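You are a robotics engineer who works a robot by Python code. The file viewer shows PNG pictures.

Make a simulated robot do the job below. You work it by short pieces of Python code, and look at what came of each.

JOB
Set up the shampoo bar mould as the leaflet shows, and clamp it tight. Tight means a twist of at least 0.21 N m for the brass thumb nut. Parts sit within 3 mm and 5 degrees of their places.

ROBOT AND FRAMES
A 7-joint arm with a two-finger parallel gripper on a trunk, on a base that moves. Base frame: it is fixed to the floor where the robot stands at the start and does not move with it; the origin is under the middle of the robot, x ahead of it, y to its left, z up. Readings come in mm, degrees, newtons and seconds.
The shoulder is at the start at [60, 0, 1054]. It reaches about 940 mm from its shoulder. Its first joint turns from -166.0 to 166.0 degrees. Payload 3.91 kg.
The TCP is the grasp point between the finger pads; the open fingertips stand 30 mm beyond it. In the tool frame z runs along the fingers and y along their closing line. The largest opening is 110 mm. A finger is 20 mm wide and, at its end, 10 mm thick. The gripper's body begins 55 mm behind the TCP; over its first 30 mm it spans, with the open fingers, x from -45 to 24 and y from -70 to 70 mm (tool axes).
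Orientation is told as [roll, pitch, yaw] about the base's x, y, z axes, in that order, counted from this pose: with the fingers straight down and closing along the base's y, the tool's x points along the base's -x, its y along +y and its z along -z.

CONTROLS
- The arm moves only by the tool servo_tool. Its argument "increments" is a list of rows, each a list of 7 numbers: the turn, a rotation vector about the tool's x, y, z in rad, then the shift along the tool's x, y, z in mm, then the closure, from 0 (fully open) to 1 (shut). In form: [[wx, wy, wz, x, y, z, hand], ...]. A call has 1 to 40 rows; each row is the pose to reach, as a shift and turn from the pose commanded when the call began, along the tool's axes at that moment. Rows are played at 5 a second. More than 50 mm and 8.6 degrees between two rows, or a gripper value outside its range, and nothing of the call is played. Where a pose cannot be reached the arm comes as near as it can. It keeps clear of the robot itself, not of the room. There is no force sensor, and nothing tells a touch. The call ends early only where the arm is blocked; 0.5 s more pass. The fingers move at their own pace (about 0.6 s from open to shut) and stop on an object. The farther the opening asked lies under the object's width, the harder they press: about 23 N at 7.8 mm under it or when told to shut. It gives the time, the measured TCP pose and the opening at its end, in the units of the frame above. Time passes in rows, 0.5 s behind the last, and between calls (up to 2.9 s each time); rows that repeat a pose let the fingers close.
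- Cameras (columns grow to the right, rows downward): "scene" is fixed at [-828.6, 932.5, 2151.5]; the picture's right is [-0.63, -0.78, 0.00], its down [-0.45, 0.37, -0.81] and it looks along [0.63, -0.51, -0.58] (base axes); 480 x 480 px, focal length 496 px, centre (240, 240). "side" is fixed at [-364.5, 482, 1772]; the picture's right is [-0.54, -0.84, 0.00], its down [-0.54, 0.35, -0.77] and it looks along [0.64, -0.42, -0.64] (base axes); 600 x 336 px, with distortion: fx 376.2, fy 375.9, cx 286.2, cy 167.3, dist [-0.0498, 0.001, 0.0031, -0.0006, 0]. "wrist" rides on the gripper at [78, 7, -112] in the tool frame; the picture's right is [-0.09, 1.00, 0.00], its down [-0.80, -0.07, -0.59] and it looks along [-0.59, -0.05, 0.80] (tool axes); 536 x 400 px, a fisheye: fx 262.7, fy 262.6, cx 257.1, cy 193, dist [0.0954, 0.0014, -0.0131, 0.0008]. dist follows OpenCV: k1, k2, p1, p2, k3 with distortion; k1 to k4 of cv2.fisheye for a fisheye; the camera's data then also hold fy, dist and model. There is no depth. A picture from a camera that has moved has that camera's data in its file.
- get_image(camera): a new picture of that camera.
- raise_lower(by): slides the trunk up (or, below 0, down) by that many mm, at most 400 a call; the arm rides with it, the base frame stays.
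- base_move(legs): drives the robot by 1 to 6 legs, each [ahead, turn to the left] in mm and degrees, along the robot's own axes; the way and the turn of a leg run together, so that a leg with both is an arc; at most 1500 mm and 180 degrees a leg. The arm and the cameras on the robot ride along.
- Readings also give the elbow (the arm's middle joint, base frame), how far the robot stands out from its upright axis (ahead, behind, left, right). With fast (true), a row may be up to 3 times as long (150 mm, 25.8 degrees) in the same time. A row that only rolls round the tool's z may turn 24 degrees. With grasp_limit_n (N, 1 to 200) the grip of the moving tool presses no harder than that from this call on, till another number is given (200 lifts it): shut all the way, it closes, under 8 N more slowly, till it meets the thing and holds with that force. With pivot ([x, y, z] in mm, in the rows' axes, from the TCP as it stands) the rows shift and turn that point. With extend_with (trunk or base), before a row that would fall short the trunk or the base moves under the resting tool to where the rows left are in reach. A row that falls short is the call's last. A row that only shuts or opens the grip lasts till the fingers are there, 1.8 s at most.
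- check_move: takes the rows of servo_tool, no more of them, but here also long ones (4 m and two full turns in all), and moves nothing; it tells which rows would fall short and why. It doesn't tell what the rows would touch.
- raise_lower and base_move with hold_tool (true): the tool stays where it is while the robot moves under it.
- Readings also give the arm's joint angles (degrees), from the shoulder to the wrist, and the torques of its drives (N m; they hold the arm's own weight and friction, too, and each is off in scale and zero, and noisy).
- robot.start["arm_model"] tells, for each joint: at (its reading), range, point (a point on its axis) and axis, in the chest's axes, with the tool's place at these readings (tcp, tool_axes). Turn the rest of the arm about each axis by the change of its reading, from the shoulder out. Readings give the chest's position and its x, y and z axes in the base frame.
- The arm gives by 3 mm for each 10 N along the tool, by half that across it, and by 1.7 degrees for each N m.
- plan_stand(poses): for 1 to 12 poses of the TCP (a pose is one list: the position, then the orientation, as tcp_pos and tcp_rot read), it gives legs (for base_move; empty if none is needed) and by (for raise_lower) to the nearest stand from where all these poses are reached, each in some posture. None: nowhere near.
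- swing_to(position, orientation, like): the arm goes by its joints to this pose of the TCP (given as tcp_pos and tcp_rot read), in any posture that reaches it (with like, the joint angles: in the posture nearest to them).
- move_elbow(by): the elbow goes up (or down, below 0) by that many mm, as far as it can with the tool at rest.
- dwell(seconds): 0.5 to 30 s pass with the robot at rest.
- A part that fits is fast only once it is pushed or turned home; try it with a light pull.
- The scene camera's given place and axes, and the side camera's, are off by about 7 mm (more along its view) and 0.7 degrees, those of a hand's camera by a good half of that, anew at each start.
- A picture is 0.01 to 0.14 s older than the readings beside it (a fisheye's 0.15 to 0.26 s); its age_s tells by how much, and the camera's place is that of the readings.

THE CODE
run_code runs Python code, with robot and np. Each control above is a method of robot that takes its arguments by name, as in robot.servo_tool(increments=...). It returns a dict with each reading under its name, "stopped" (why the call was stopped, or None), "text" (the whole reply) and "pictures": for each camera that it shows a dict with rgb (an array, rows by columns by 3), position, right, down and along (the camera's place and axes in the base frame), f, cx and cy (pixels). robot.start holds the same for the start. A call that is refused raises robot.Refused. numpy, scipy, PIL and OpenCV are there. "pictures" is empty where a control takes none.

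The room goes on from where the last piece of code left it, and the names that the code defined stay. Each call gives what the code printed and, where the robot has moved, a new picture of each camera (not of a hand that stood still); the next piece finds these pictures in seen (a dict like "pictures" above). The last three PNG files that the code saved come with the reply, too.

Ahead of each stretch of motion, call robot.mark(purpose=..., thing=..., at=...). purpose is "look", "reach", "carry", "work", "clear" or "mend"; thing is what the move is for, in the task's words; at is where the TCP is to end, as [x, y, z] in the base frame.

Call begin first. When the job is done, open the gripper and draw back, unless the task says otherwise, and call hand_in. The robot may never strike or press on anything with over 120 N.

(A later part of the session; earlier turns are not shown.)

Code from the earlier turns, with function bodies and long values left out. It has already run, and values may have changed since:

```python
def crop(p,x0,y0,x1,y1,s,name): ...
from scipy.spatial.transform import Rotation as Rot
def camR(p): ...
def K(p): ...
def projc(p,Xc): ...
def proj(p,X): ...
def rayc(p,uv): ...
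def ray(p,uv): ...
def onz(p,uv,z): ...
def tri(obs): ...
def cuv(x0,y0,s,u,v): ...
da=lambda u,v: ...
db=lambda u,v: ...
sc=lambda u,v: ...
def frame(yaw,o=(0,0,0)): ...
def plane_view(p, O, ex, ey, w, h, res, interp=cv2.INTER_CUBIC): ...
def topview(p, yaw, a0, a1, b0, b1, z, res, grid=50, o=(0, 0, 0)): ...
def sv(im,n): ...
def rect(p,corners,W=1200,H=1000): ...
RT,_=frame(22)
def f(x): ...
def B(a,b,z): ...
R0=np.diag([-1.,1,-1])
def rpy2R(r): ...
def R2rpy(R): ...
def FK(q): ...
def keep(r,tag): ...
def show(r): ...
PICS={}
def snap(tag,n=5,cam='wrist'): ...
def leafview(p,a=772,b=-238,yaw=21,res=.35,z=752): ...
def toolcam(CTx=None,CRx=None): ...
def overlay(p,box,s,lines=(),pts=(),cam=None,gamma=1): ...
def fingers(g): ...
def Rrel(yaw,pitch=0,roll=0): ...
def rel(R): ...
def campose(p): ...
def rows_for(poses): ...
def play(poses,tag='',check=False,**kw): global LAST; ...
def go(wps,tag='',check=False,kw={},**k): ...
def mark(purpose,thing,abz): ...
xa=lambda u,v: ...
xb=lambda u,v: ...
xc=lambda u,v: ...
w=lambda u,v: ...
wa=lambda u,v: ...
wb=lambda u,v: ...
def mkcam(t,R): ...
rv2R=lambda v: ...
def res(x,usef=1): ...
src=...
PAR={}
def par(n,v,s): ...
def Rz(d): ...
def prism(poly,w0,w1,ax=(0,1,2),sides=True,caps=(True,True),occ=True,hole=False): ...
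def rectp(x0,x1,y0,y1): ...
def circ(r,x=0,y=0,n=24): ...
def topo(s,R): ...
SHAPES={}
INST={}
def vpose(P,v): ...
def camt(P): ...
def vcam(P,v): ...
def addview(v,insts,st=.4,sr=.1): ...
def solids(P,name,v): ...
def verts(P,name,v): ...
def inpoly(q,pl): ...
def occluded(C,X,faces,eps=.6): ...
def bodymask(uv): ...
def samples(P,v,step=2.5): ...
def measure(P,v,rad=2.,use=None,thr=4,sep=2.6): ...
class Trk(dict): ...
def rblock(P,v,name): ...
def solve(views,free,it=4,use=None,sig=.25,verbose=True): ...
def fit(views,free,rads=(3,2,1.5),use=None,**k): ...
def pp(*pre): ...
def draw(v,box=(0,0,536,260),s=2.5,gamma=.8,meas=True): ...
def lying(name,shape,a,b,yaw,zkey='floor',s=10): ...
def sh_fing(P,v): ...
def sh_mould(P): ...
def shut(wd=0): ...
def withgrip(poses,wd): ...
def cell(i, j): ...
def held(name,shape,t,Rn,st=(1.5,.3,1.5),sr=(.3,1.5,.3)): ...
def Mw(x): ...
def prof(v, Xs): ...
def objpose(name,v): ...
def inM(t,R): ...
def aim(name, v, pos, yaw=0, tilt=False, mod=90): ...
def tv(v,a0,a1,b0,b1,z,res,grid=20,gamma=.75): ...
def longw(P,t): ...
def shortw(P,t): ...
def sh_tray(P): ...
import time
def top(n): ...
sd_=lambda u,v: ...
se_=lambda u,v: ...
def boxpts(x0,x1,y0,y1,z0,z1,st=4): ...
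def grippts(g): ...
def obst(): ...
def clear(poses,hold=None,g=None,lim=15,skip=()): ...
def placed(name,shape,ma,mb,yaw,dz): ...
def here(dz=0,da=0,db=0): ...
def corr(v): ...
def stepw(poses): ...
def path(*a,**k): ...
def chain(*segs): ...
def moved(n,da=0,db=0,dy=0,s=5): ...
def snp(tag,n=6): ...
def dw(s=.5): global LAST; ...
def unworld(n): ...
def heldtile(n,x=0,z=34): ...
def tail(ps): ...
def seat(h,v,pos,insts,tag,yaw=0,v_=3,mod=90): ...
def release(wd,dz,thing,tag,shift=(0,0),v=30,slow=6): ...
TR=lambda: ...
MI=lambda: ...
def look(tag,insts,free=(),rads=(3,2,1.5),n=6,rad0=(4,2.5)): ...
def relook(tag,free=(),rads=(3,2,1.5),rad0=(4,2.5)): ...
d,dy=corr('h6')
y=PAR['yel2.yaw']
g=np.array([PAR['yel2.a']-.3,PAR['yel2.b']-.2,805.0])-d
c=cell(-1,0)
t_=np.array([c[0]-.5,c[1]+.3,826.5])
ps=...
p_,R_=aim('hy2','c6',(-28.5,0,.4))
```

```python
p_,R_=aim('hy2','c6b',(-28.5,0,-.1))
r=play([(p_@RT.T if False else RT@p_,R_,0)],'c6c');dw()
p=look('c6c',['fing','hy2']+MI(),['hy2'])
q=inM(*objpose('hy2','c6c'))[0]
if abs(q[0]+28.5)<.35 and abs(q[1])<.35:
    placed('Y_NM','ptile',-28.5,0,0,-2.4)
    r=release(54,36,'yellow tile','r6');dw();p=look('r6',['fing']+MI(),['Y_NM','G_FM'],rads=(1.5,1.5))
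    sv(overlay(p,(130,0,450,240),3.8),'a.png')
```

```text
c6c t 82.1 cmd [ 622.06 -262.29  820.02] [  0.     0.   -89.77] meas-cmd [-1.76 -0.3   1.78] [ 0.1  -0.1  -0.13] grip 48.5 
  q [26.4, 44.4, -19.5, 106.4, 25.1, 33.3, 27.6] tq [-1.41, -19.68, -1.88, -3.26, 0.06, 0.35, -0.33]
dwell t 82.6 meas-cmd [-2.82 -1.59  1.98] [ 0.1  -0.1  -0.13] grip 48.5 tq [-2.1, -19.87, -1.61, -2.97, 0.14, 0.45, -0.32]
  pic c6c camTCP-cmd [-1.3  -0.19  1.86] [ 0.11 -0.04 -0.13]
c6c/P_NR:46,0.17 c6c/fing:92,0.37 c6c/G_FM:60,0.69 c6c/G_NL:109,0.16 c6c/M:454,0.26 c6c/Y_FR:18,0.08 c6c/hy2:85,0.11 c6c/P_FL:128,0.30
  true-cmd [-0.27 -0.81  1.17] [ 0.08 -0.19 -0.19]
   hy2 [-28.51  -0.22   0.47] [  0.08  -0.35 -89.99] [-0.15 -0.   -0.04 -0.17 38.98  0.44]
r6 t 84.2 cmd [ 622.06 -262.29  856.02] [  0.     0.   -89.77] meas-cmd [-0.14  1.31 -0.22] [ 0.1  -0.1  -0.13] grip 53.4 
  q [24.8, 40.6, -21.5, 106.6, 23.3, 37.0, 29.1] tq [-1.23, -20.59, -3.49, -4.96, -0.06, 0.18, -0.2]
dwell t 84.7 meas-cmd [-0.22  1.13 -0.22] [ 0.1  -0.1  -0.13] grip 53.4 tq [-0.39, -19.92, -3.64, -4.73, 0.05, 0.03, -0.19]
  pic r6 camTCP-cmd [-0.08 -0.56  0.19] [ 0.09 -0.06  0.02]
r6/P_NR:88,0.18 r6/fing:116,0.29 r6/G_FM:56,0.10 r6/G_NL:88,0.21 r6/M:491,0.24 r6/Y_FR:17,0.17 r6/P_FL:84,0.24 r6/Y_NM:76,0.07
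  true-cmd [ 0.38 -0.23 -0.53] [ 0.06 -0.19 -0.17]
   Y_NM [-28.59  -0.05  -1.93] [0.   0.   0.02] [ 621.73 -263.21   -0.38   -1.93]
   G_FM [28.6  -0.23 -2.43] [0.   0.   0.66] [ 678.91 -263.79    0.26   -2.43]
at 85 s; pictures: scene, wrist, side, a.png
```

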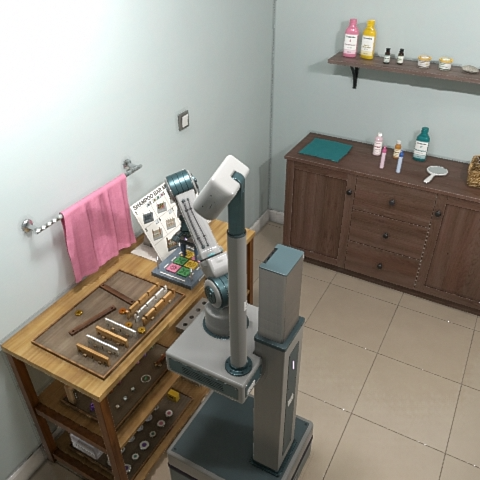

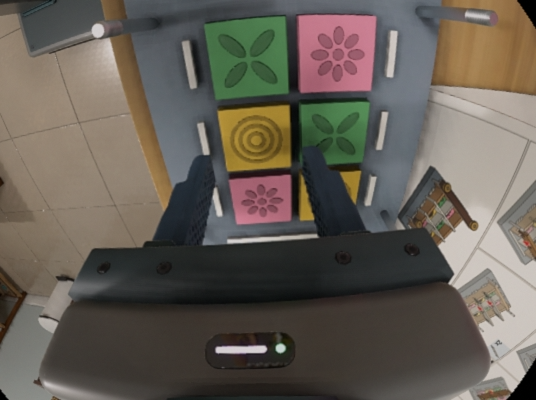

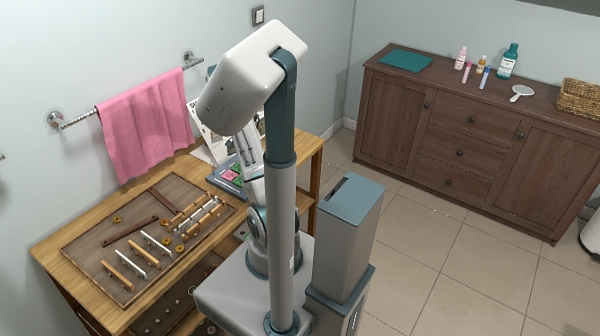

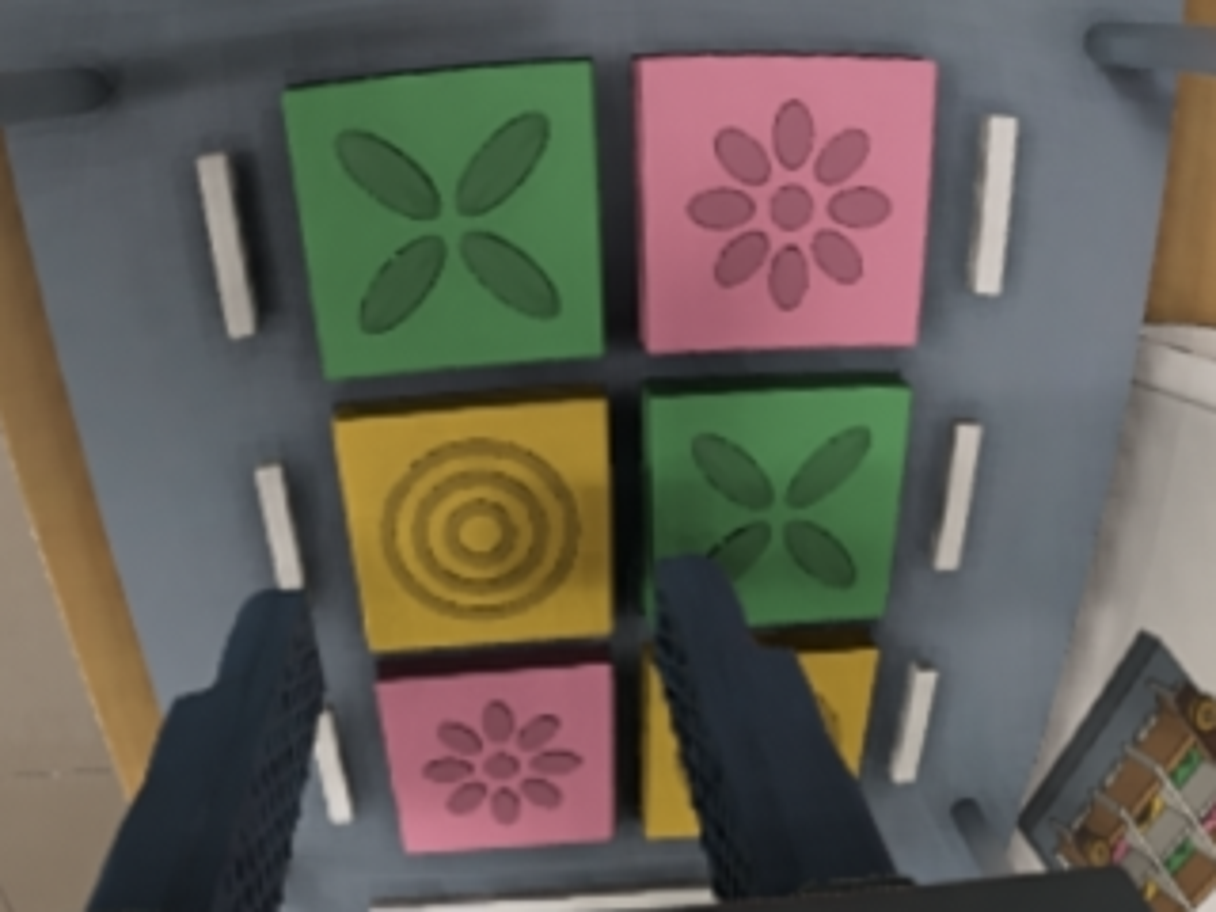

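```python
par('m.rt',3.1,.5);par('m.rh',68,2)
_shm=sh_mould
def sh_mould2(P):
    S=_shm(P)
    for i in(-1,1):
        for j in(-1,1): S.append(prism(circ(P['m.rt'],i*P['m.ra'],j*P['m.rb']),P['m.rh']-.01,P['m.rh'],sides=False,caps=(False,True),occ=False,hole=True))
    return S
SHAPES['mould']=sh_mould2
def tile_sheet(views,pts,rad=16,s=8,model=True):
    ims=[]
    for v,X in zip(views,pts):
        uv=proj(vcam(PAR,v),X)[0].round().astype(int);box=(uv[0]-rad,uv[1]-rad,uv[0]+rad,uv[1]+rad)
        ims.append(draw(v,box,s,gamma=.8,meas=False) if model else overlay(PICS[v],box,s,gamma=.8))
    return np.hstack(ims)
V_=['c2b','r2','c3','r3','r6'];X_=[Mw([-88,88,66]),Mw([-88,88,66]),Mw([-88,-88,66]),Mw([-88,-88,66]),Mw([-88,88,66])]
sv(np.vstack([tile_sheet(V_,X_),tile_sheet(V_,X_,model=False)]),'a.png')
V_=['w2','g1','r3','r6','c6b'];X_=[Mw([88,88,60]),Mw([88,88,60]),Mw([-88,88,60]),Mw([88,88,60]),Mw([-88,88,60])]
sv(np.vstack([tile_sheet(V_,X_,22,6),tile_sheet(V_,X_,22,6,model=False)]),'b.png')
nt=lambda n:np.array([PAR[n+'.a'],PAR[n+'.b'],773])
V_=['w2','g1','h3','h4','g5'];X_=[nt('nut2'),nt('nut1'),nt('nut2'),nt('nut2'),nt('nut2')]
sv(np.vstack([tile_sheet(V_,X_,32,4.2),tile_sheet(V_,X_,32,4.2,model=False)]),'c.png')
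```

```text
at 85 s; pictures: a.png, b.png, c.png
```

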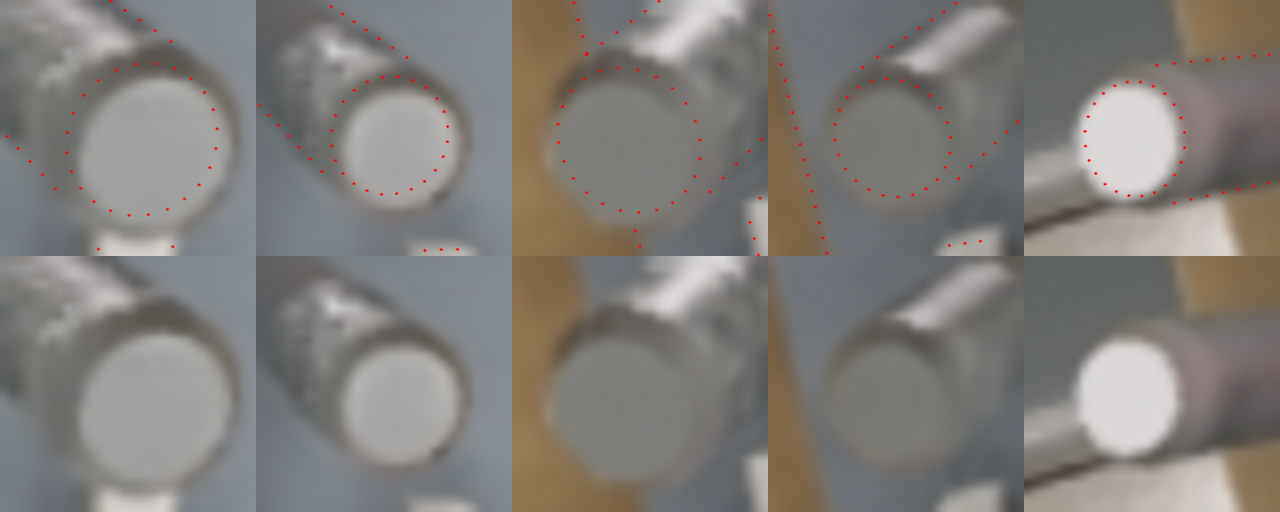

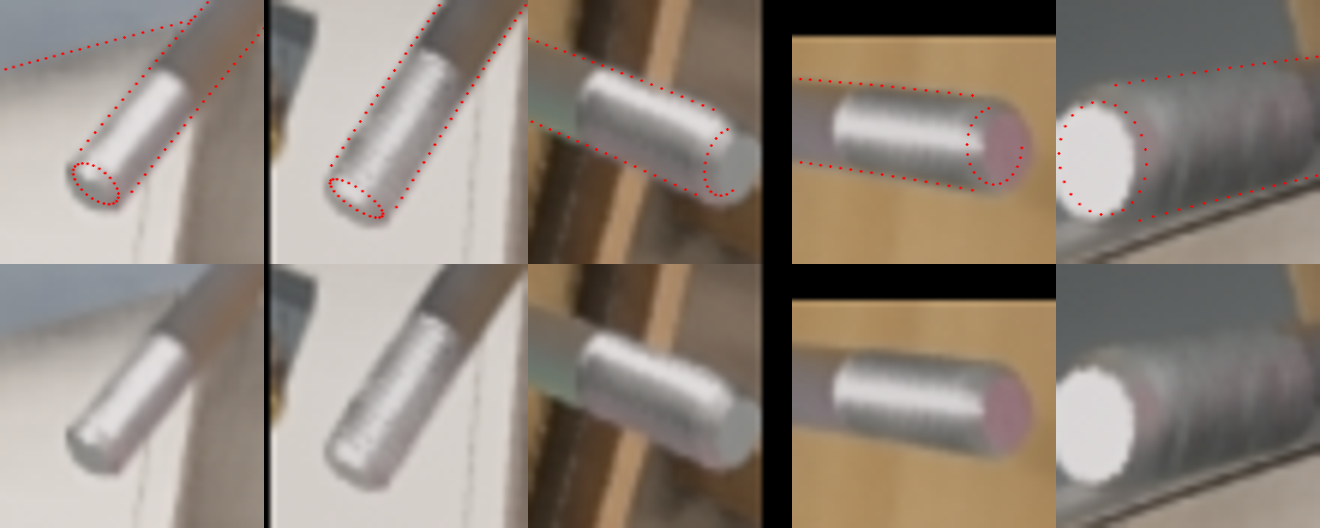

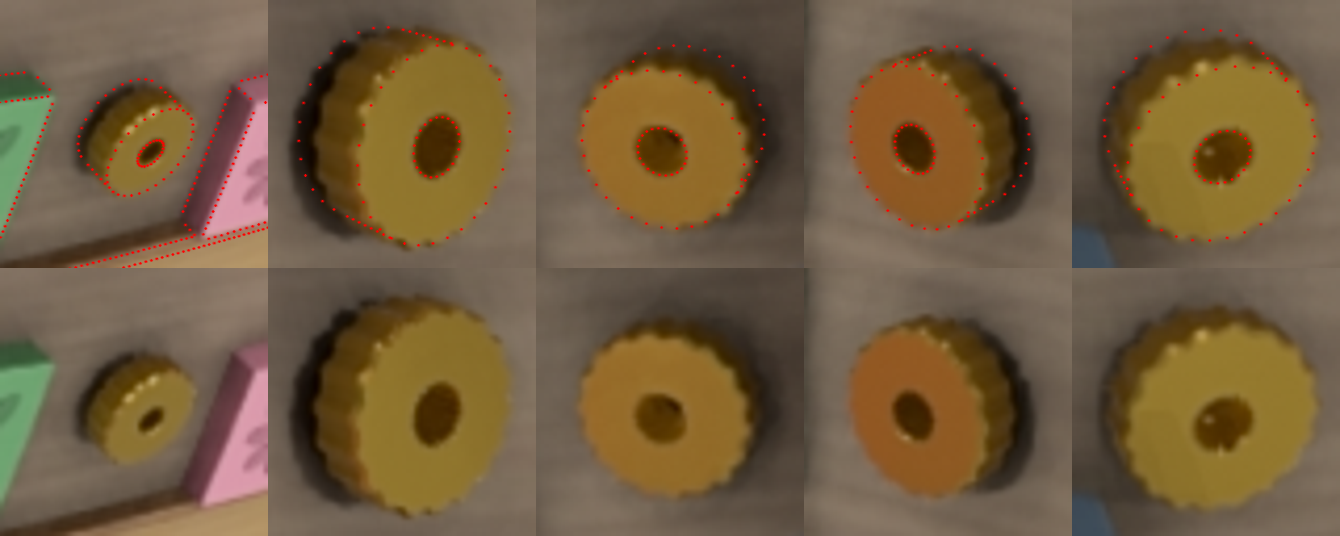

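```python
par('m.rh',69.8,1);par('n.z0',5,2)
SHAPES['nut']=lambda P:[prism(circ(P['n.r'],n=32),P['n.z0'],P['n.h'],sides='sil'),prism(circ(P['n.hr']),0,P['n.h'],sides=False,caps=(False,True),occ=False,hole=True)]
par('T.h',7.8,.3);par('T.B',500.2,1);par('T.b',149.3,1)
vs=['w1','w2','g1','c1','h2b','h3','c2b','c3','h4','h5','g5','h6','c5b','c6b','r6','r4']
t0=time.time()
fit(vs,lambda k:True,rads=(1.5,),);print(time.time()-t0)
pp('cx','cy','cz','cr','f','m.','M','t.','T.','n','b','w.','s.','L','S','P_','G_','Y_')
for v in vs[1:]:
    t,R=vpose(PAR,v);cp,cR=PICS[v]['cmd'];print(v,t-cp@RT,rel(RT@R)-rel(cR))
V_=['c2b','c3','r6','g1','w2'];X_=[Mw([-88,88,68]),Mw([-88,-88,68]),Mw([-88,88,68]),Mw([88,88,68]),Mw([88,88,68])]
a_=tile_sheet(V_,X_)
V_=['w2','g1','h3','h4','g5'];X_=[nt('nut2'),nt('nut1'),nt('nut2'),nt('nut2'),nt('nut2')]
sv(np.vstack([a_,tile_sheet(V_,X_,32,4)]),'c.png')
```

```text
w1/nut1:52,0.29 w1/LD1:145,0.18 w1/pink2:34,0.18 w1/SW2:36,0.08 w1/T:350,0.24 w1/fing:146,0.11 w1/green1:41,0.18 w1/nut4:55,0.15 w1/pink1:23,0.16 w1/yel2:30,0.20 w1/LW2:73,0.13 w1/bar1:90,0.21 w1/SW1:96,0.09 w1/M:782,0.14 w1/bar2:90,0.29 w1/yel1:29,0.22 w1/LW1:164,0.17 w1/SD2:29,0.11 w1/nut2:46,0.19 w1/SD1:125,0.20 w1/nut3:51,0.20 w2/nut1:65,0.27 w2/green2:78,0.08 w2/SD1:11,0.13 w2/pink2:48,0.13 w2/LW1:212,0.12 w2/T:175,0.10 w2/fing:134,0.15 w2/nut2:69,0.26 w2/green1:11,0.51 w2/bar1:126,0.19 w2/M:539,0.13 w2/bar2:142,0.14 w2/pink1:124,0.12 g1/nut1:69,0.29 g1/green2:68,0.14 g1/pink2:4,0.06 g1/LW1:289,0.14 g1/T:133,0.10 g1/fing:110,0.23 g1/nut2:65,0.37 g1/bar1:179,0.13 g1/hp1:119,0.14 g1/M:416,0.14 g1/bar2:109,0.09 c1/green2:48,0.15 c1/LD1:102,0.25 c1/LW2:11,0.34 c1/LW1:142,0.20 c1/T:219,0.16 c1/fing:106,0.26 c1/bar1:157,0.04 c1/hp1:97,0.17 c1/M:1065,0.13 c1/bar2:2,0.09 h2b/green2:84,0.08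 h2b/T:264,0.26 h2b/fing:134,0.13 h2b/green1:108,0.14 h2b/bar1:229,0.08 h2b/M:18,0.06 h2b/bar2:2,0.22 h3/green2:127,0.11 h3/pink2:133,0.15 h3/T:299,0.18 h3/fing:105,0.16 h3/nut2:62,0.32 h3/bar2:168,0.16 h3/bar1:80,0.05 h3/yel1:103,0.13 c2b/fing:119,0.35 c2b/P_FL:46,0.17 c2b/hg1:86,0.16 c2b/M:670,0.13 c3/fing:109,0.30 c3/G_NL:129,0.24 c3/M:710,0.17 c3/P_FL:50,0.13 c3/hp2:119,0.13 h4/green2:56,0.07 h4/T:261,0.22 h4/fing:125,0.25 h4/nut2:68,0.22 h4/bar2:65,0.38 h4/yel1:129,0.19 h4/yel2:62,0.08 h5/green2:139,0.19 h5/T:353,0.20 h5/fing:128,0.14 h5/nut2:64,0.26 h5/bar1:292,0.08 h5/bar2:220,0.08 g5/T:297,0.21 g5/fing:119,0.31 g5/nut2:62,0.26 g5/bar1:331,0.05 g5/hg2:117,0.13 g5/bar2:229,0.09 h6/SW2:123,0.20 h6/SD1:82,0.15 h6/T:92,0.17 h6/fing:127,0.20 h6/SD2:154,0.08 h6/bar1:70,0.05 h6/SW1:183,0.10 h6/bar2:214,0.15 h6/yel2:131,0.15 c5b/P_NR:17,0.13 c5b/fing:100,0.30 c5b/G_NL:102,0.16 c5b/hg2:85,0.14 c5b/M:525,0.16 c5b/Y_FR:46,0.20 c5b/P_FL:108,0.10 c6b/P_NR:46,0.14 c6b/fing:96,0.38 c6b/G_FM:61,0.15 c6b/G_NL:109,0.15 c6b/M:477,0.16 c6b/Y_FR:19,0.11 c6b/hy2:84,0.12 c6b/P_FL:120,0.14 r6/P_NR:88,0.18 r6/fing:116,0.30 r6/G_FM:56,0.10 r6/G_NL:88,0.16 r6/M:527,0.18 r6/Y_FR:17,0.21 r6/P_FL:84,0.14 r6/Y_NM:76,0.08 r4/P_NR:87,0.09 r4/fing:127,0.18 r4/G_NL:125,0.22 r4/M:874,0.14 r4/Y_FR:97,0.12 r4/P_FL:109,0.11
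17.642436981201172
cx=1.79(0.11)
cy=-0.97(0.07)
cz=3.39(0.31)
crx=-0.27(0.02)  cry=0.19(0.03)  crz=0.07(0.03)
f.x=9.73(0.03)  f.z=29.98(0.27)  f.g=0.69(0.03)  floor=766.58(0.34)
m.z=782.12(0.34)  m.A=209.79(0.14)  m.B=240.14(0.16)  m.t=21.57(0.13)  m.ps=50.54(0.04)  m.pa=57.04(0.04)  m.pb=57.04(0.04)  m.ra=87.99(0.06)  m.rb=87.54(0.06)  m.rh=69.27(0.07)  m.rr=3.83(0.01)  m.fh=4.69(0.03)  m.fw=5.30(0.02)  m.fa=67.38(0.04)  m.fl=31.62(0.04)  m.fb=106.16(0.07)  m.fL=131.69(0.13)  m.rt=3.00(0.02)
M.a=650.47(0.16)  M.b=-263.12(0.16)  M.yaw=-0.38(0.03)
t.s=49.35(0.03)  t.h=10.29(0.04)
T.A=359.62(0.24)  T.B=500.35(0.27)  T.w=5.54(0.04)  T.h=7.25(0.08)  T.a=727.06(0.20)  T.b=149.52(0.17)  T.yaw=-0.54(0.03)
n.r=14.12(0.03)  n.h=13.41(0.08)  n.hr=4.25(0.03)  nut1.a=707.26(0.18)  nut1.b=108.76(0.17)  nut1.yaw=0.00(0.01)  nut2.a=857.49(0.23)  nut2.b=199.51(0.19)  nut2.yaw=0.00(0.01)  nut3.a=635.61(0.27)  nut3.b=160.58(0.28)  nut3.yaw=-0.00(0.01)  nut4.a=574.14(0.27)  nut4.b=156.96(0.27)  nut4.yaw=-0.00(0.01)  n.z0=4.61(0.11)
b.L=203.90(0.13)  b.W=21.87(0.04)  b.h=11.36(0.05)  b.hs=88.08(0.06)  b.hr=4.74(0.03)  bar1.a=796.79(0.18)  bar1.b=35.65(0.14)  bar1.yaw=-7.78(0.04)  bar2.a=779.55(0.21)  bar2.b=200.77(0.18)  bar2.yaw=75.44(0.03)
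w.H=39.20(0.07)  w.L=205.02(0.15)  w.tw=10.04(0.03)  w.td=5.95(0.05)  w.si=6.89(0.06)  w.so=10.92(0.07)  w.po=87.25(0.06)  w.sd=19.66(0.13)
s.L=148.01(0.16)  s.po=59.16(0.08)  s.sd=19.88(0.13)
LW1.a=665.90(0.15)  LW1.b=24.75(0.14)  LW1.yaw=-0.50(0.03)  LD1.a=625.98(0.16)  LD1.b=25.18(0.19)  LD1.yaw=-0.55(0.05)  LW2.a=585.88(0.17)  LW2.b=25.54(0.18)  LW2.yaw=-0.56(0.06)
SD1.a=642.27(0.21)  SD1.b=195.39(0.21)  SD1.yaw=-0.62(0.10)  SW1.a=642.77(0.22)  SW1.b=245.46(0.23)  SW1.yaw=-0.60(0.10)  SD2.a=643.11(0.24)  SD2.b=295.66(0.25)  SD2.yaw=-0.63(0.11)  SW2.a=643.60(0.27)  SW2.b=345.84(0.28)  SW2.yaw=-0.66(0.12)
P_FL.a=679.07(0.16)  P_FL.b=-206.29(0.15)  P_FL.yaw=-0.32(0.08)  P_FL.z=-2.61(0.07)  P_NR.a=621.47(0.18)  P_NR.b=-319.64(0.19)  P_NR.yaw=-0.19(0.13)  P_NR.z=-2.50(0.10)
G_NL.a=622.03(0.16)  G_NL.b=-206.05(0.15)  G_NL.yaw=-0.10(0.08)  G_NL.z=-2.83(0.07)  G_FM.a=678.94(0.22)  G_FM.b=-263.40(0.21)  G_FM.yaw=0.15(0.17)  G_FM.z=-2.42(0.30)
Y_FR.a=678.98(0.18)  Y_FR.b=-320.61(0.19)  Y_FR.yaw=-0.22(0.14)  Y_FR.z=-2.46(0.11)  Y_NM.a=621.89(0.18)  Y_NM.b=-262.96(0.22)  Y_NM.yaw=-0.35(0.20)  Y_NM.z=-1.89(0.40)
w2 [ 0.43 -0.87  0.03] [-0.03  0.11  0.29]
g1 [-0.39  0.05 -0.53] [-0.28  0.03  0.27]
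c1 [-0.81 -0.4   0.7 ] [-0.25  0.13 -0.02]
h2b [-0.32 -1.29  0.89] [ 0.01  0.15 -0.19]
h3 [ 0.34  0.02 -0.44] [-0.39  0.   -0.19]
c2b [ 0.63 -0.61  1.25] [-0.16 -0.09 -0.13]
c3 [-0.11 -0.87  2.11] [-0.34 -0.09  0.01]
h4 [0.43 0.23 0.47] [-0.09  0.15 -0.12]
h5 [ 0.28 -0.05 -0.28] [-0.17 -0.02  0.25]
g5 [ 0.64 -0.7  -0.63] [-0.15  0.   -0.11]
h6 [-0.53  0.22  0.  ] [-0.29 -0.02 -0.29]
c5b [ 0.84 -0.1   0.08] [-0.14 -0.12  0.15]
c6b [ 0.03 -0.7   0.77] [-0.12  0.04 -0.15]
r6 [ 0.48 -0.31 -0.42] [ 0.08 -0.1  -0.14]
r4 [-1.15 -0.11 -1.51] [-0.16  0.07 -0.2 ]
at 85 s; pictures: c.png
```

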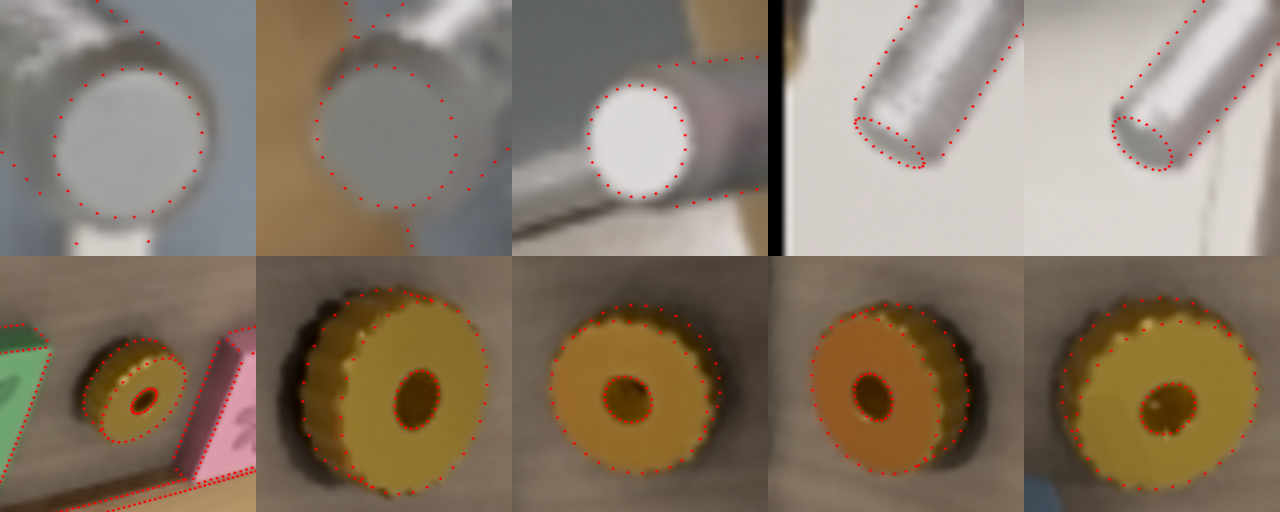

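```python
for k in('w.H','b.h','n.h','n.z0','T.h','s.sd'): PAR[k]+=.65
PAR['floor']-=.65
g=np.array([PAR['LW1.a'],PAR['LW1.b'],816])
mark('reach','long wall',g)
ps=tail(path([((645,-180,866),-90.5,40,40),((664,10,862),-90.5,26,40),(g+[0,0,28],-90.5,26,18)]));clear(ps)
r=play(ps,'h7');dw()
p=look('h7',['fing']+TR(),['LW1','LD1','LW2'])
sv(draw('h7',(50,0,450,260),3.3,gamma=.7,meas=False),'b.png')
```

```text
clearance (11 rows): hand-LW1 11.5@11
h7 t 87.0 cmd [665.9   24.75 844.  ] [  0.    0.  -90.5] meas-cmd [-0.45 -0.46 -0.4 ] [ 0.  -0.3  0. ] grip 25.3 
  q [-12.3, 34.7, -21.1, 122.5, 26.2, 27.0, 61.2] tq [0.15, -17.44, -2.51, -3.35, 0.04, 0.21, -0.3]
dwell t 87.5 meas-cmd [-0.49 -0.55 -0.3 ] [ 0.  -0.3  0.1] grip 25.3 tq [-0.89, -17.48, -2.4, -3.5, -0.01, 0.14, -0.22]
  pic h7 camTCP-cmd [-1.02  0.62  1.55] [ 0.15 -0.1   0.04]
h7/nut1:31,0.36 h7/LD1:201,0.13 h7/LW2:307,0.16 h7/LW1:159,0.20 h7/T:285,0.17 h7/fing:93,0.40 h7/bar1:314,0.13 h7/bar2:20,0.41
  true-cmd [0.03 0.28 0.58] [ 0.1  -0.21 -0.03]
   LW1 [ 13.29 287.13 -16.19] [ 0.    0.   -0.28] [665.65  23.92  -0.66]
   LD1 [-26.78 288.88 -16.19] [ 0.    0.   -0.29] [625.6   25.93  -0.67]
   LW2 [-66.87 288.98 -16.19] [ 0.    0.   -0.27] [585.52  26.29  -0.65]
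at 88 s; pictures: scene, wrist, side, b.png
```

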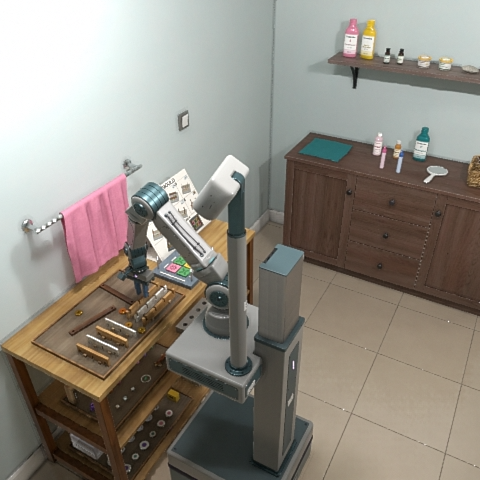

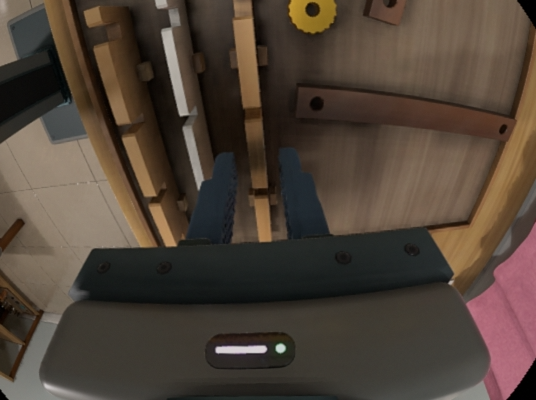

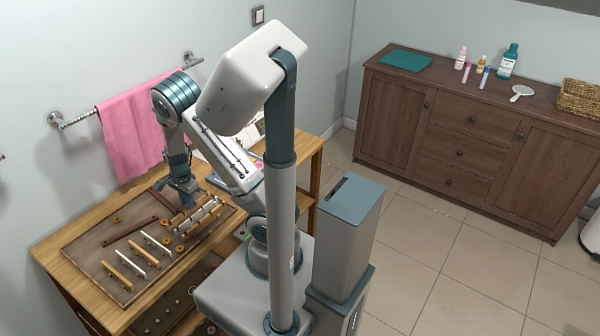

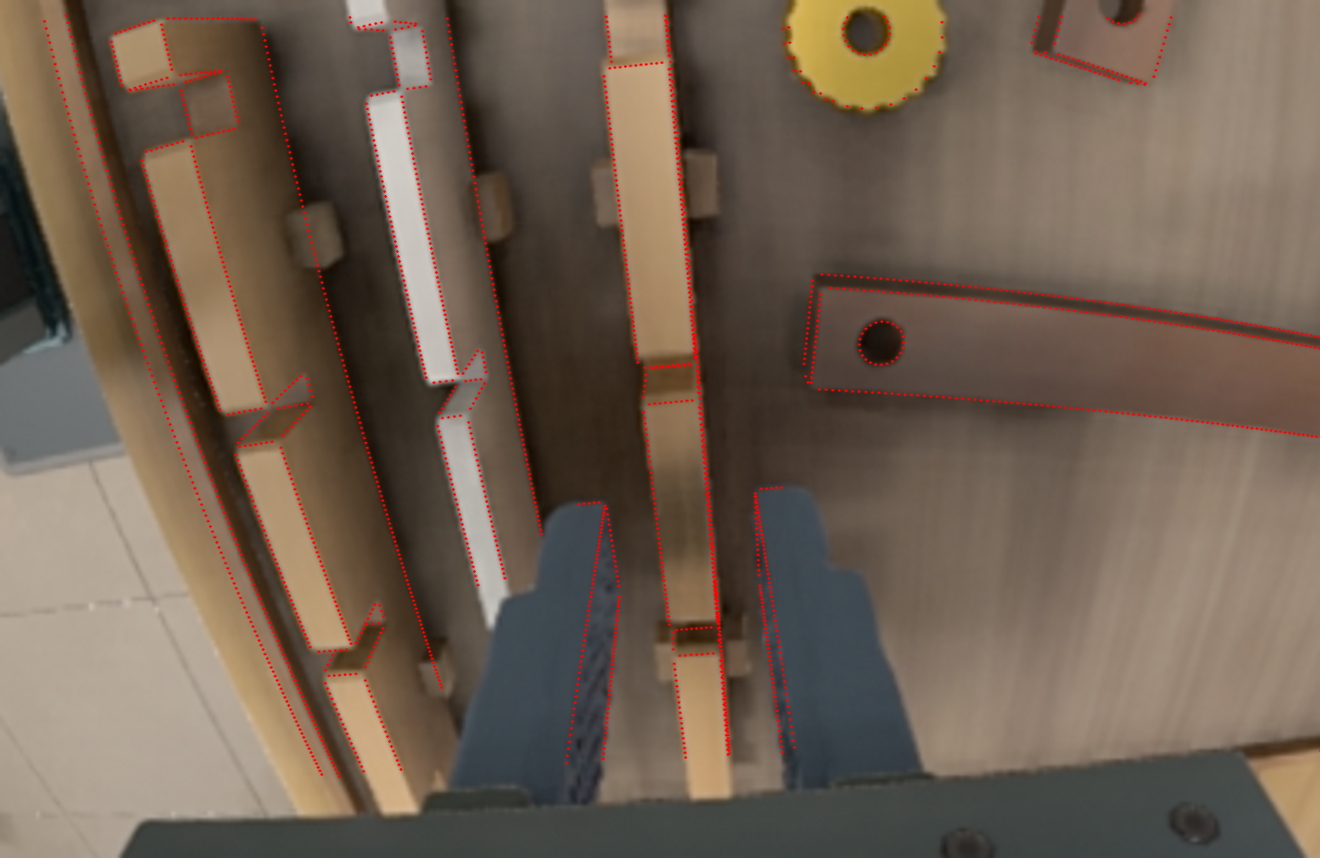

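```python
exec(src[src.index('def samples'):src.index('def measure')].replace("s['n']>=20","s['n'] in(24,32)").replace("s['n']<20","s['n'] not in(24,32)"))
par('w.c',1.2,.6);par('w.cz',1.5,1)
def longw(P,t):
    L=P['w.L']/2;H=P['w.H'];k=P['w.c'];kz=P['w.cz'];pl=[(-L,0),(L,0),(L,H)];D=H-P['w.sd']
    for c,w in[(P['w.po'],P['w.so']),(28.5,P['w.si']),(-28.5,P['w.si']),(-P['w.po'],P['w.so'])]: pl+=[(c+w/2+k,H),(c+w/2,H-kz),(c+w/2,D),(c-w/2,D),(c-w/2,H-kz),(c-w/2-k,H)]
    return [prism(pl+[(-L,H)],-t/2,t/2,ax=(1,2,0))]
_obst=obst
def obst(): return [(o[0],*o[1:5],o[5] and o[0][:2] not in('LW','LD','L_')) for o in _obst()]
vs=['w1','w2','g1','c1','h7','h6']
fit(vs,lambda k:k.startswith(('w.','s.','LW','LD','SW','SD','h7.')),rads=(1.5,1.5),use=['LW1','LW2','LD1','SW1','SW2','SD1','SD2','bar1','T','nut1']);pp('w.','s.','L','S')
print(corr('h7'))
sv(draw('h7',(60,0,300,200),5,gamma=.7,meas=False),'b.png')
```

```text
w1/nut1:54,0.29 w1/SW2:57,0.21 w1/LW2:65,0.10 w1/LD1:135,0.21 w1/LW1:152,0.15 w1/T:366,0.25 w1/SD2:53,0.18 w1/bar1:102,0.22 w1/SW1:120,0.15 w1/SD1:125,0.14 w2/nut1:65,0.28 w2/LW1:187,0.13 w2/T:177,0.11 w2/bar1:129,0.25 w2/SD1:12,0.24 g1/bar1:176,0.20 g1/nut1:69,0.29 g1/T:121,0.11 g1/LW1:284,0.12 c1/LW2:10,0.28 c1/LD1:100,0.17 c1/LW1:148,0.24 c1/T:221,0.16 c1/bar1:157,0.08 h7/nut1:31,0.44 h7/LW2:287,0.15 h7/LD1:194,0.10 h7/LW1:159,0.20 h7/T:284,0.13 h7/bar1:314,0.14 h6/SW2:122,0.19 h6/T:97,0.19 h6/SD2:150,0.17 h6/bar1:72,0.27 h6/SW1:176,0.11 h6/SD1:86,0.16
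w.H=40.12(0.04)  w.L=205.00(0.10)  w.tw=10.01(0.02)  w.td=5.91(0.04)  w.si=6.80(0.05)  w.so=11.08(0.07)  w.po=87.55(0.04)  w.sd=20.24(0.09)  w.c=1.49(0.04)  w.cz=1.47(0.08)
s.L=147.92(0.12)  s.po=59.20(0.07)  s.sd=20.66(0.12)
LW1.a=665.91(0.01)  LW1.b=24.90(0.03)  LW1.yaw=-0.52(0.01)  LD1.a=625.90(0.03)  LD1.b=25.48(0.06)  LD1.yaw=-0.50(0.02)  LW2.a=585.82(0.04)  LW2.b=25.68(0.06)  LW2.yaw=-0.57(0.03)
SD1.a=642.28(0.08)  SD1.b=195.43(0.09)  SD1.yaw=-0.42(0.10)  SW1.a=642.73(0.06)  SW1.b=245.62(0.07)  SW1.yaw=-0.54(0.09)  SD2.a=643.09(0.07)  SD2.b=295.63(0.08)  SD2.yaw=-0.49(0.10)  SW2.a=643.55(0.09)  SW2.b=345.79(0.10)  SW2.yaw=-0.57(0.11)
(array([0.23, 0.07, 0.56]), np.float64(0.03800546676529848))
at 88 s; pictures: b.png
```

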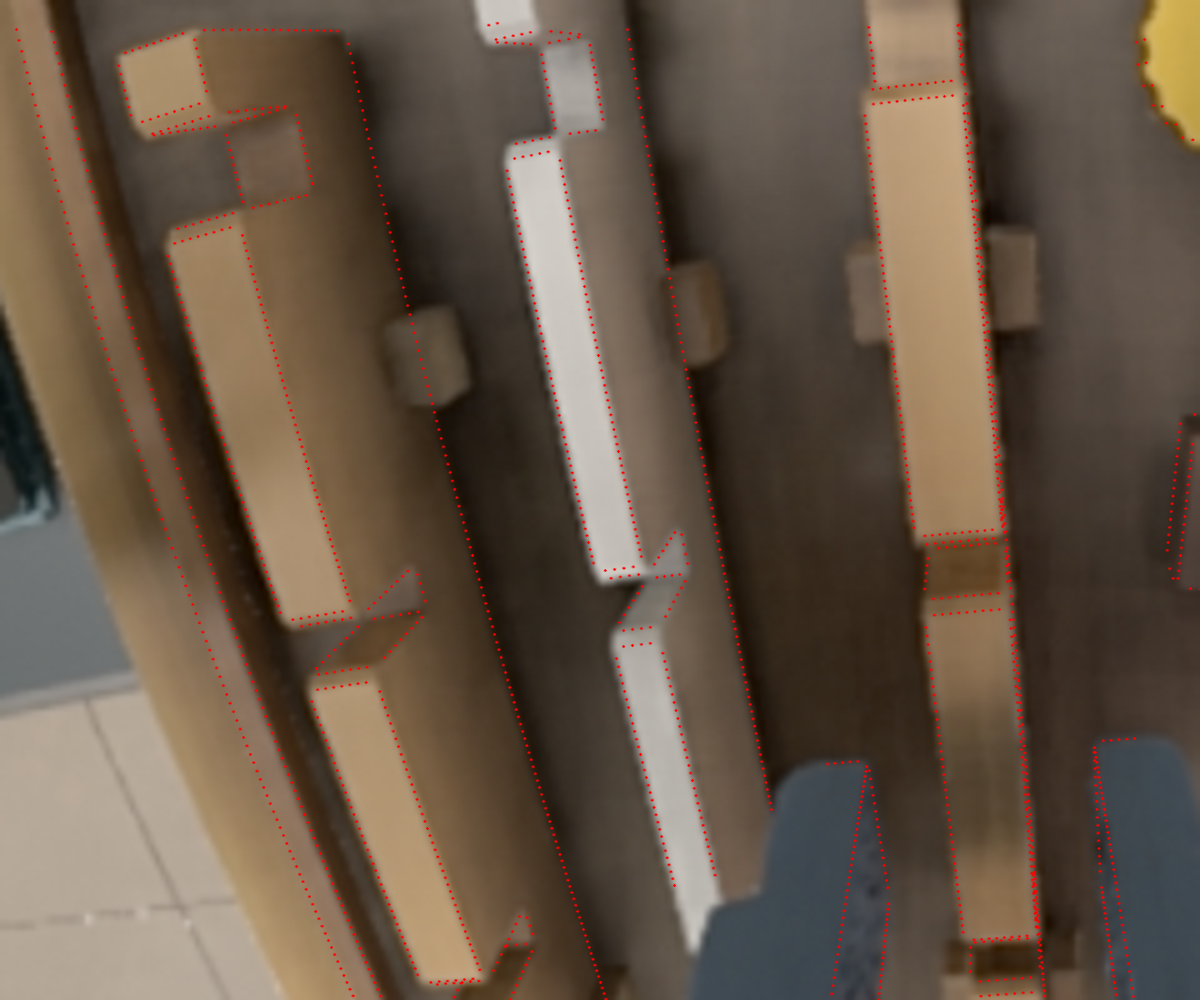

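```python
def heldlike(h,n,v_or_pose,st=(1,.2,1),sr=(.3,.5,.3)):
    # in-hand pose from where the part stood at the grip
    t,R=v_or_pose;to,Ro=objpose(n,None);lt=R.T@(to-t);lR=R.T@Ro
    e=Rot.from_matrix(R0.T@lR).as_euler('xyz',degrees=True)[2];Rn=R0@Rz(round(e/90)*90);lt[1]=lt[1] if abs(lt[1])>3 else 0
    held(h,INST[n][0],lt,Rn,st,sr);print(h,lt,e)
def grasp(n,g,yaw,v,wd,tag,h,pre=12):
    d,dy=corr(v);c=np.array(g)-d
    ps=chain([(c+[0,0,pre],yaw-dy,wd,16),(c,None,wd,10)],0);clear(ps,g=wd)
    r=play(ps,tag);heldlike(h,n,(np.array(g),RT.T@Rrel(yaw)));unworld(n);return r
r=grasp('LW1',(PAR['LW1.a'],PAR['LW1.b'],816),-90+PAR['LW1.yaw'],'h7',26,'g7','hL1')
assert 7<r['grip_width']<11
t_=Mw([59,0,50+13])+[0,.5,-.5]
mark('carry','long wall',t_-[0,0,13])
ps=tail(path([(here(16),None,None,14),(here(52),None,None,30),((680,-200,868),-90.4,None,42),(t_+[-3,6,18],-90.4,None,30),(t_,-90.4,None,10)]));clear(ps,'hL1',9)
r=play(ps,'c7');dw()
p=look('c7',['fing','hL1']+MI(),['hL1'])
sv(draw('c7',(100,0,400,250),4.2,gamma=.7,meas=False),'a.png')
```

```text
clearance (5 rows): hand-LW1 7.8@3; hand-LD1 9.4@4; hand-bar1 10.1@4
g7 t 89.1 cmd [665.68  24.83 815.44] [  0.     0.   -90.56] meas-cmd [-1.14 -0.4   0.96] [ 0.   -0.3   0.16] grip 9.4 
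  q [-9.8, 38.3, -18.1, 122.4, 28.5, 23.1, 59.0] tq [-0.76, -18.02, -2.77, -3.35, 0.02, 0.07, -0.22]
hL1 [ 0.    0.   50.07] 90.0
clearance (14 rows): part-G_FM 4.6@14; part-Y_FR 4.6@14; part-P_FL 4.9@14; part-floor 6.7@1; part-fence 7.8@14; part-base 12.4@14
c7 t 92.1 cmd [ 709.47 -263.01  844.62] [  0.    0.  -90.4] meas-cmd [-0.9   1.33  0.88] [ 0.  -0.3  0. ] grip 9.4 
  q [20.5, 49.1, -21.9, 91.1, 23.6, 44.2, 37.4] tq [-0.74, -23.41, -3.5, -4.91, 0.15, 0.03, -0.28]
dwell t 92.6 meas-cmd [-1.03  1.27  0.88] [ 0.  -0.3  0. ] grip 9.4 tq [-1.01, -23.71, -3.89, -5.52, 0.0, 0.06, -0.18]
  pic c7 camTCP-cmd [0.1  0.38 0.4 ] [ 0.15 -0.22  0.03]
c7/P_NR:61,0.10 c7/hL1:112,0.25 c7/fing:76,0.51 c7/G_FM:51,0.34 c7/G_NL:84,0.24 c7/M:428,0.15 c7/Y_FR:16,0.17 c7/P_FL:59,0.12 c7/Y_NM:73,0.24
  true-cmd [-0.13  0.19  0.24] [-0.01 -0.25 -0.  ]
   hL1 [59.    0.47 13.41] [-0.1   0.07  0.04] [-0.01  0.05  0.14  0.15 49.34 -0.06]
at 93 s; pictures: scene, wrist, side, a.png
```

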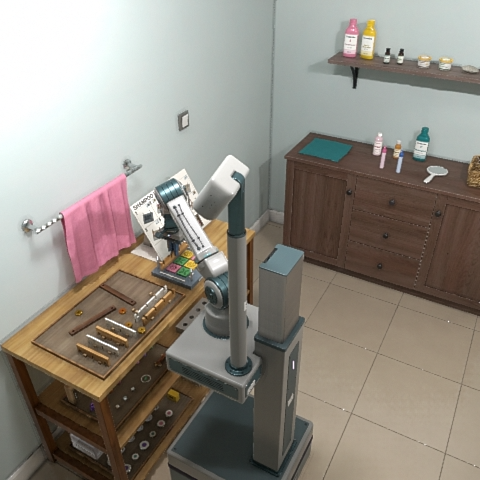

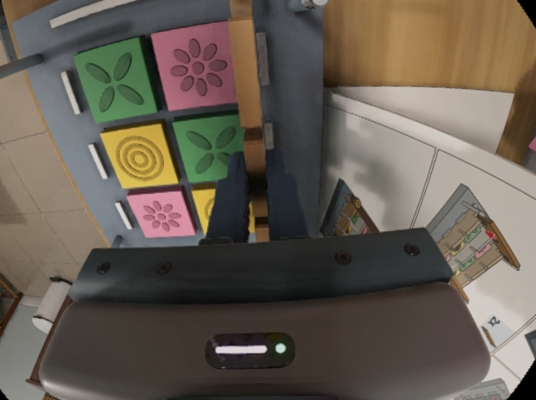

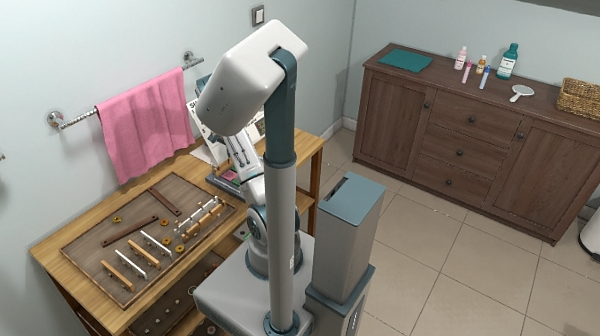

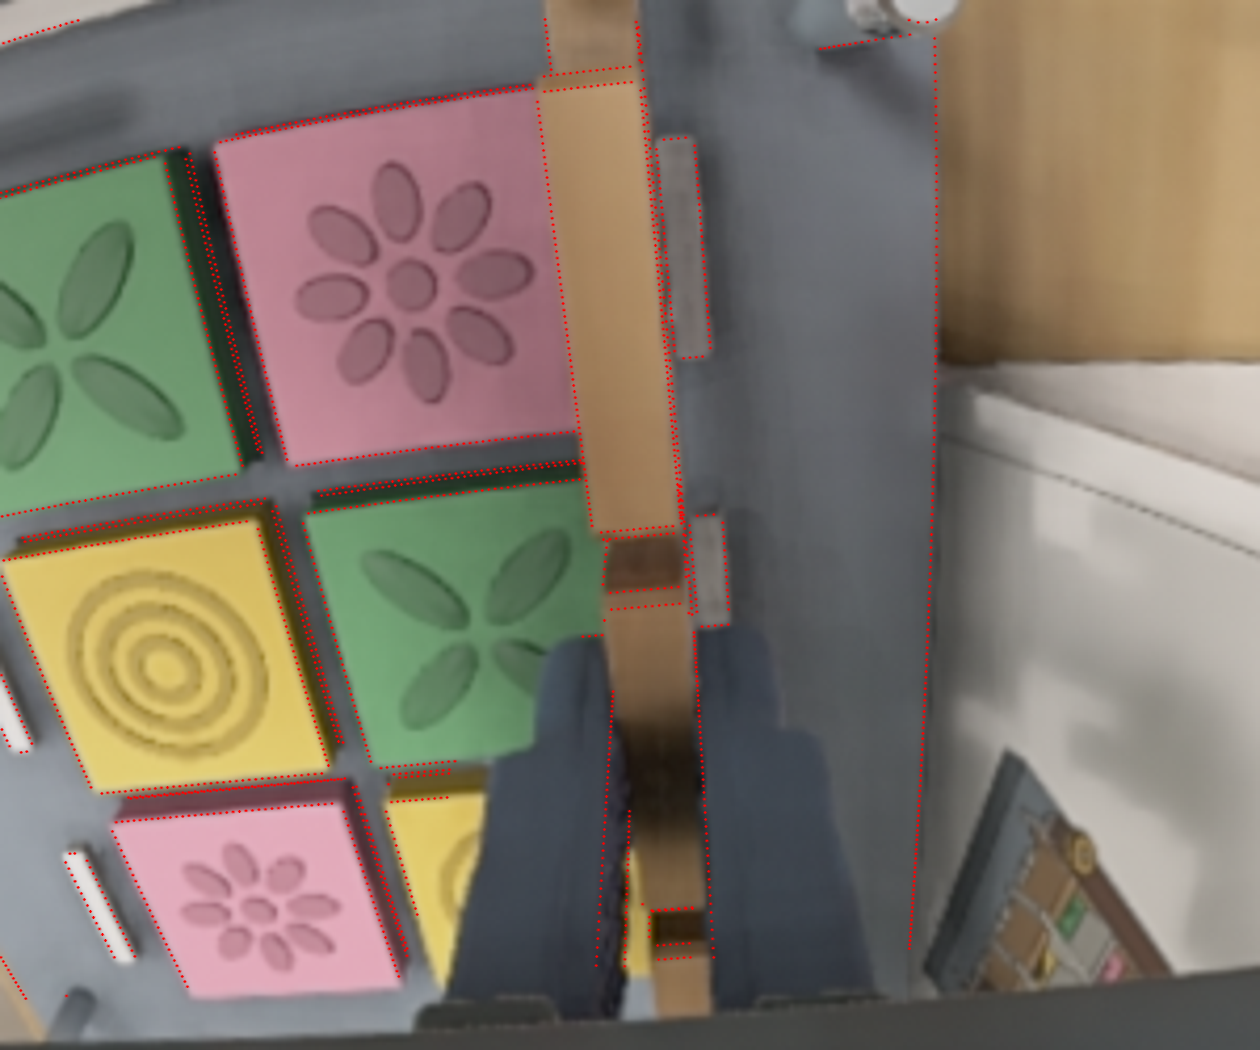

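```python
p_,R_=aim('hL1','c7',(59.05,0,9.0),mod=180)
r=play(tail(path([(p_,R_,None,5)])),'c7b')
p=look('c7b',['fing','hL1']+MI(),['hL1'])
def lower(h,v,pos,tag,insts,v_=4,mod=180,yaw=0):
    q=seat(h,v,pos,insts,tag,yaw,v_,mod);return q
q=lower('hL1','c7b',(59.05,0,-.4),'c7c',['fing','hL1']+MI())
sv(draw('c7c',(100,0,400,250),4.2,gamma=.7,meas=False),'a.png')
```

```text
c7b t 93.3 cmd [ 709.52 -263.48  840.22] [  0.     0.   -90.44] meas-cmd [-0.96  0.18  2.18] [ 0.   -0.3   0.04] grip 9.4 
  q [20.6, 49.6, -21.8, 90.9, 23.8, 43.9, 37.3] tq [-0.46, -22.89, -3.52, -6.21, 0.1, 0.09, -0.28]
  pic c7b camTCP-cmd [-1.99 -0.17  1.13] [ 0.18 -0.09  0.16]
c7b/P_NR:60,0.11 c7b/hL1:133,0.26 c7b/fing:73,0.50 c7b/G_FM:53,0.31 c7b/G_NL:85,0.20 c7b/M:443,0.17 c7b/Y_FR:18,0.12 c7b/P_FL:60,0.09 c7b/Y_NM:73,0.23
  true-cmd [ 0.44 -0.1   1.37] [-0.01 -0.22  0.01]
   hL1 [59.55 -0.23 10.08] [-0.03  0.15 -0.  ] [ 0.02  0.14  0.07  0.19 49.38 -0.05]
c7c t 94.4 cmd [ 709.01 -263.24  829.73] [  0.     0.   -90.43] meas-cmd [-0.05 -0.66  1.87] [ 0.   -0.3   0.03] grip 9.4 
  q [20.9, 50.5, -21.4, 90.9, 24.1, 43.0, 37.1] tq [-1.01, -21.68, -3.38, -5.31, 0.0, -0.13, -0.15]
  pic c7c camTCP-cmd [0.2  0.34 1.88] [ 0.04 -0.21 -0.02]
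c7c/P_NR:60,0.17 c7c/hL1:111,0.21 c7c/fing:75,0.51 c7c/G_FM:55,0.19 c7c/G_NL:91,0.21 c7c/M:413,0.19 c7c/Y_FR:17,0.43 c7c/P_FL:65,0.12 c7c/Y_NM:76,0.30
  true-cmd [ 0.28 -0.17  1.77] [-0.1  -0.29  0.04]
   hL1 [58.9  -0.09  0.05] [-0.04  0.11  0.02] [ 0.06  0.01  0.16  0.25 49.34 -0.04]
at 94 s; pictures: scene, wrist, side, a.png
```

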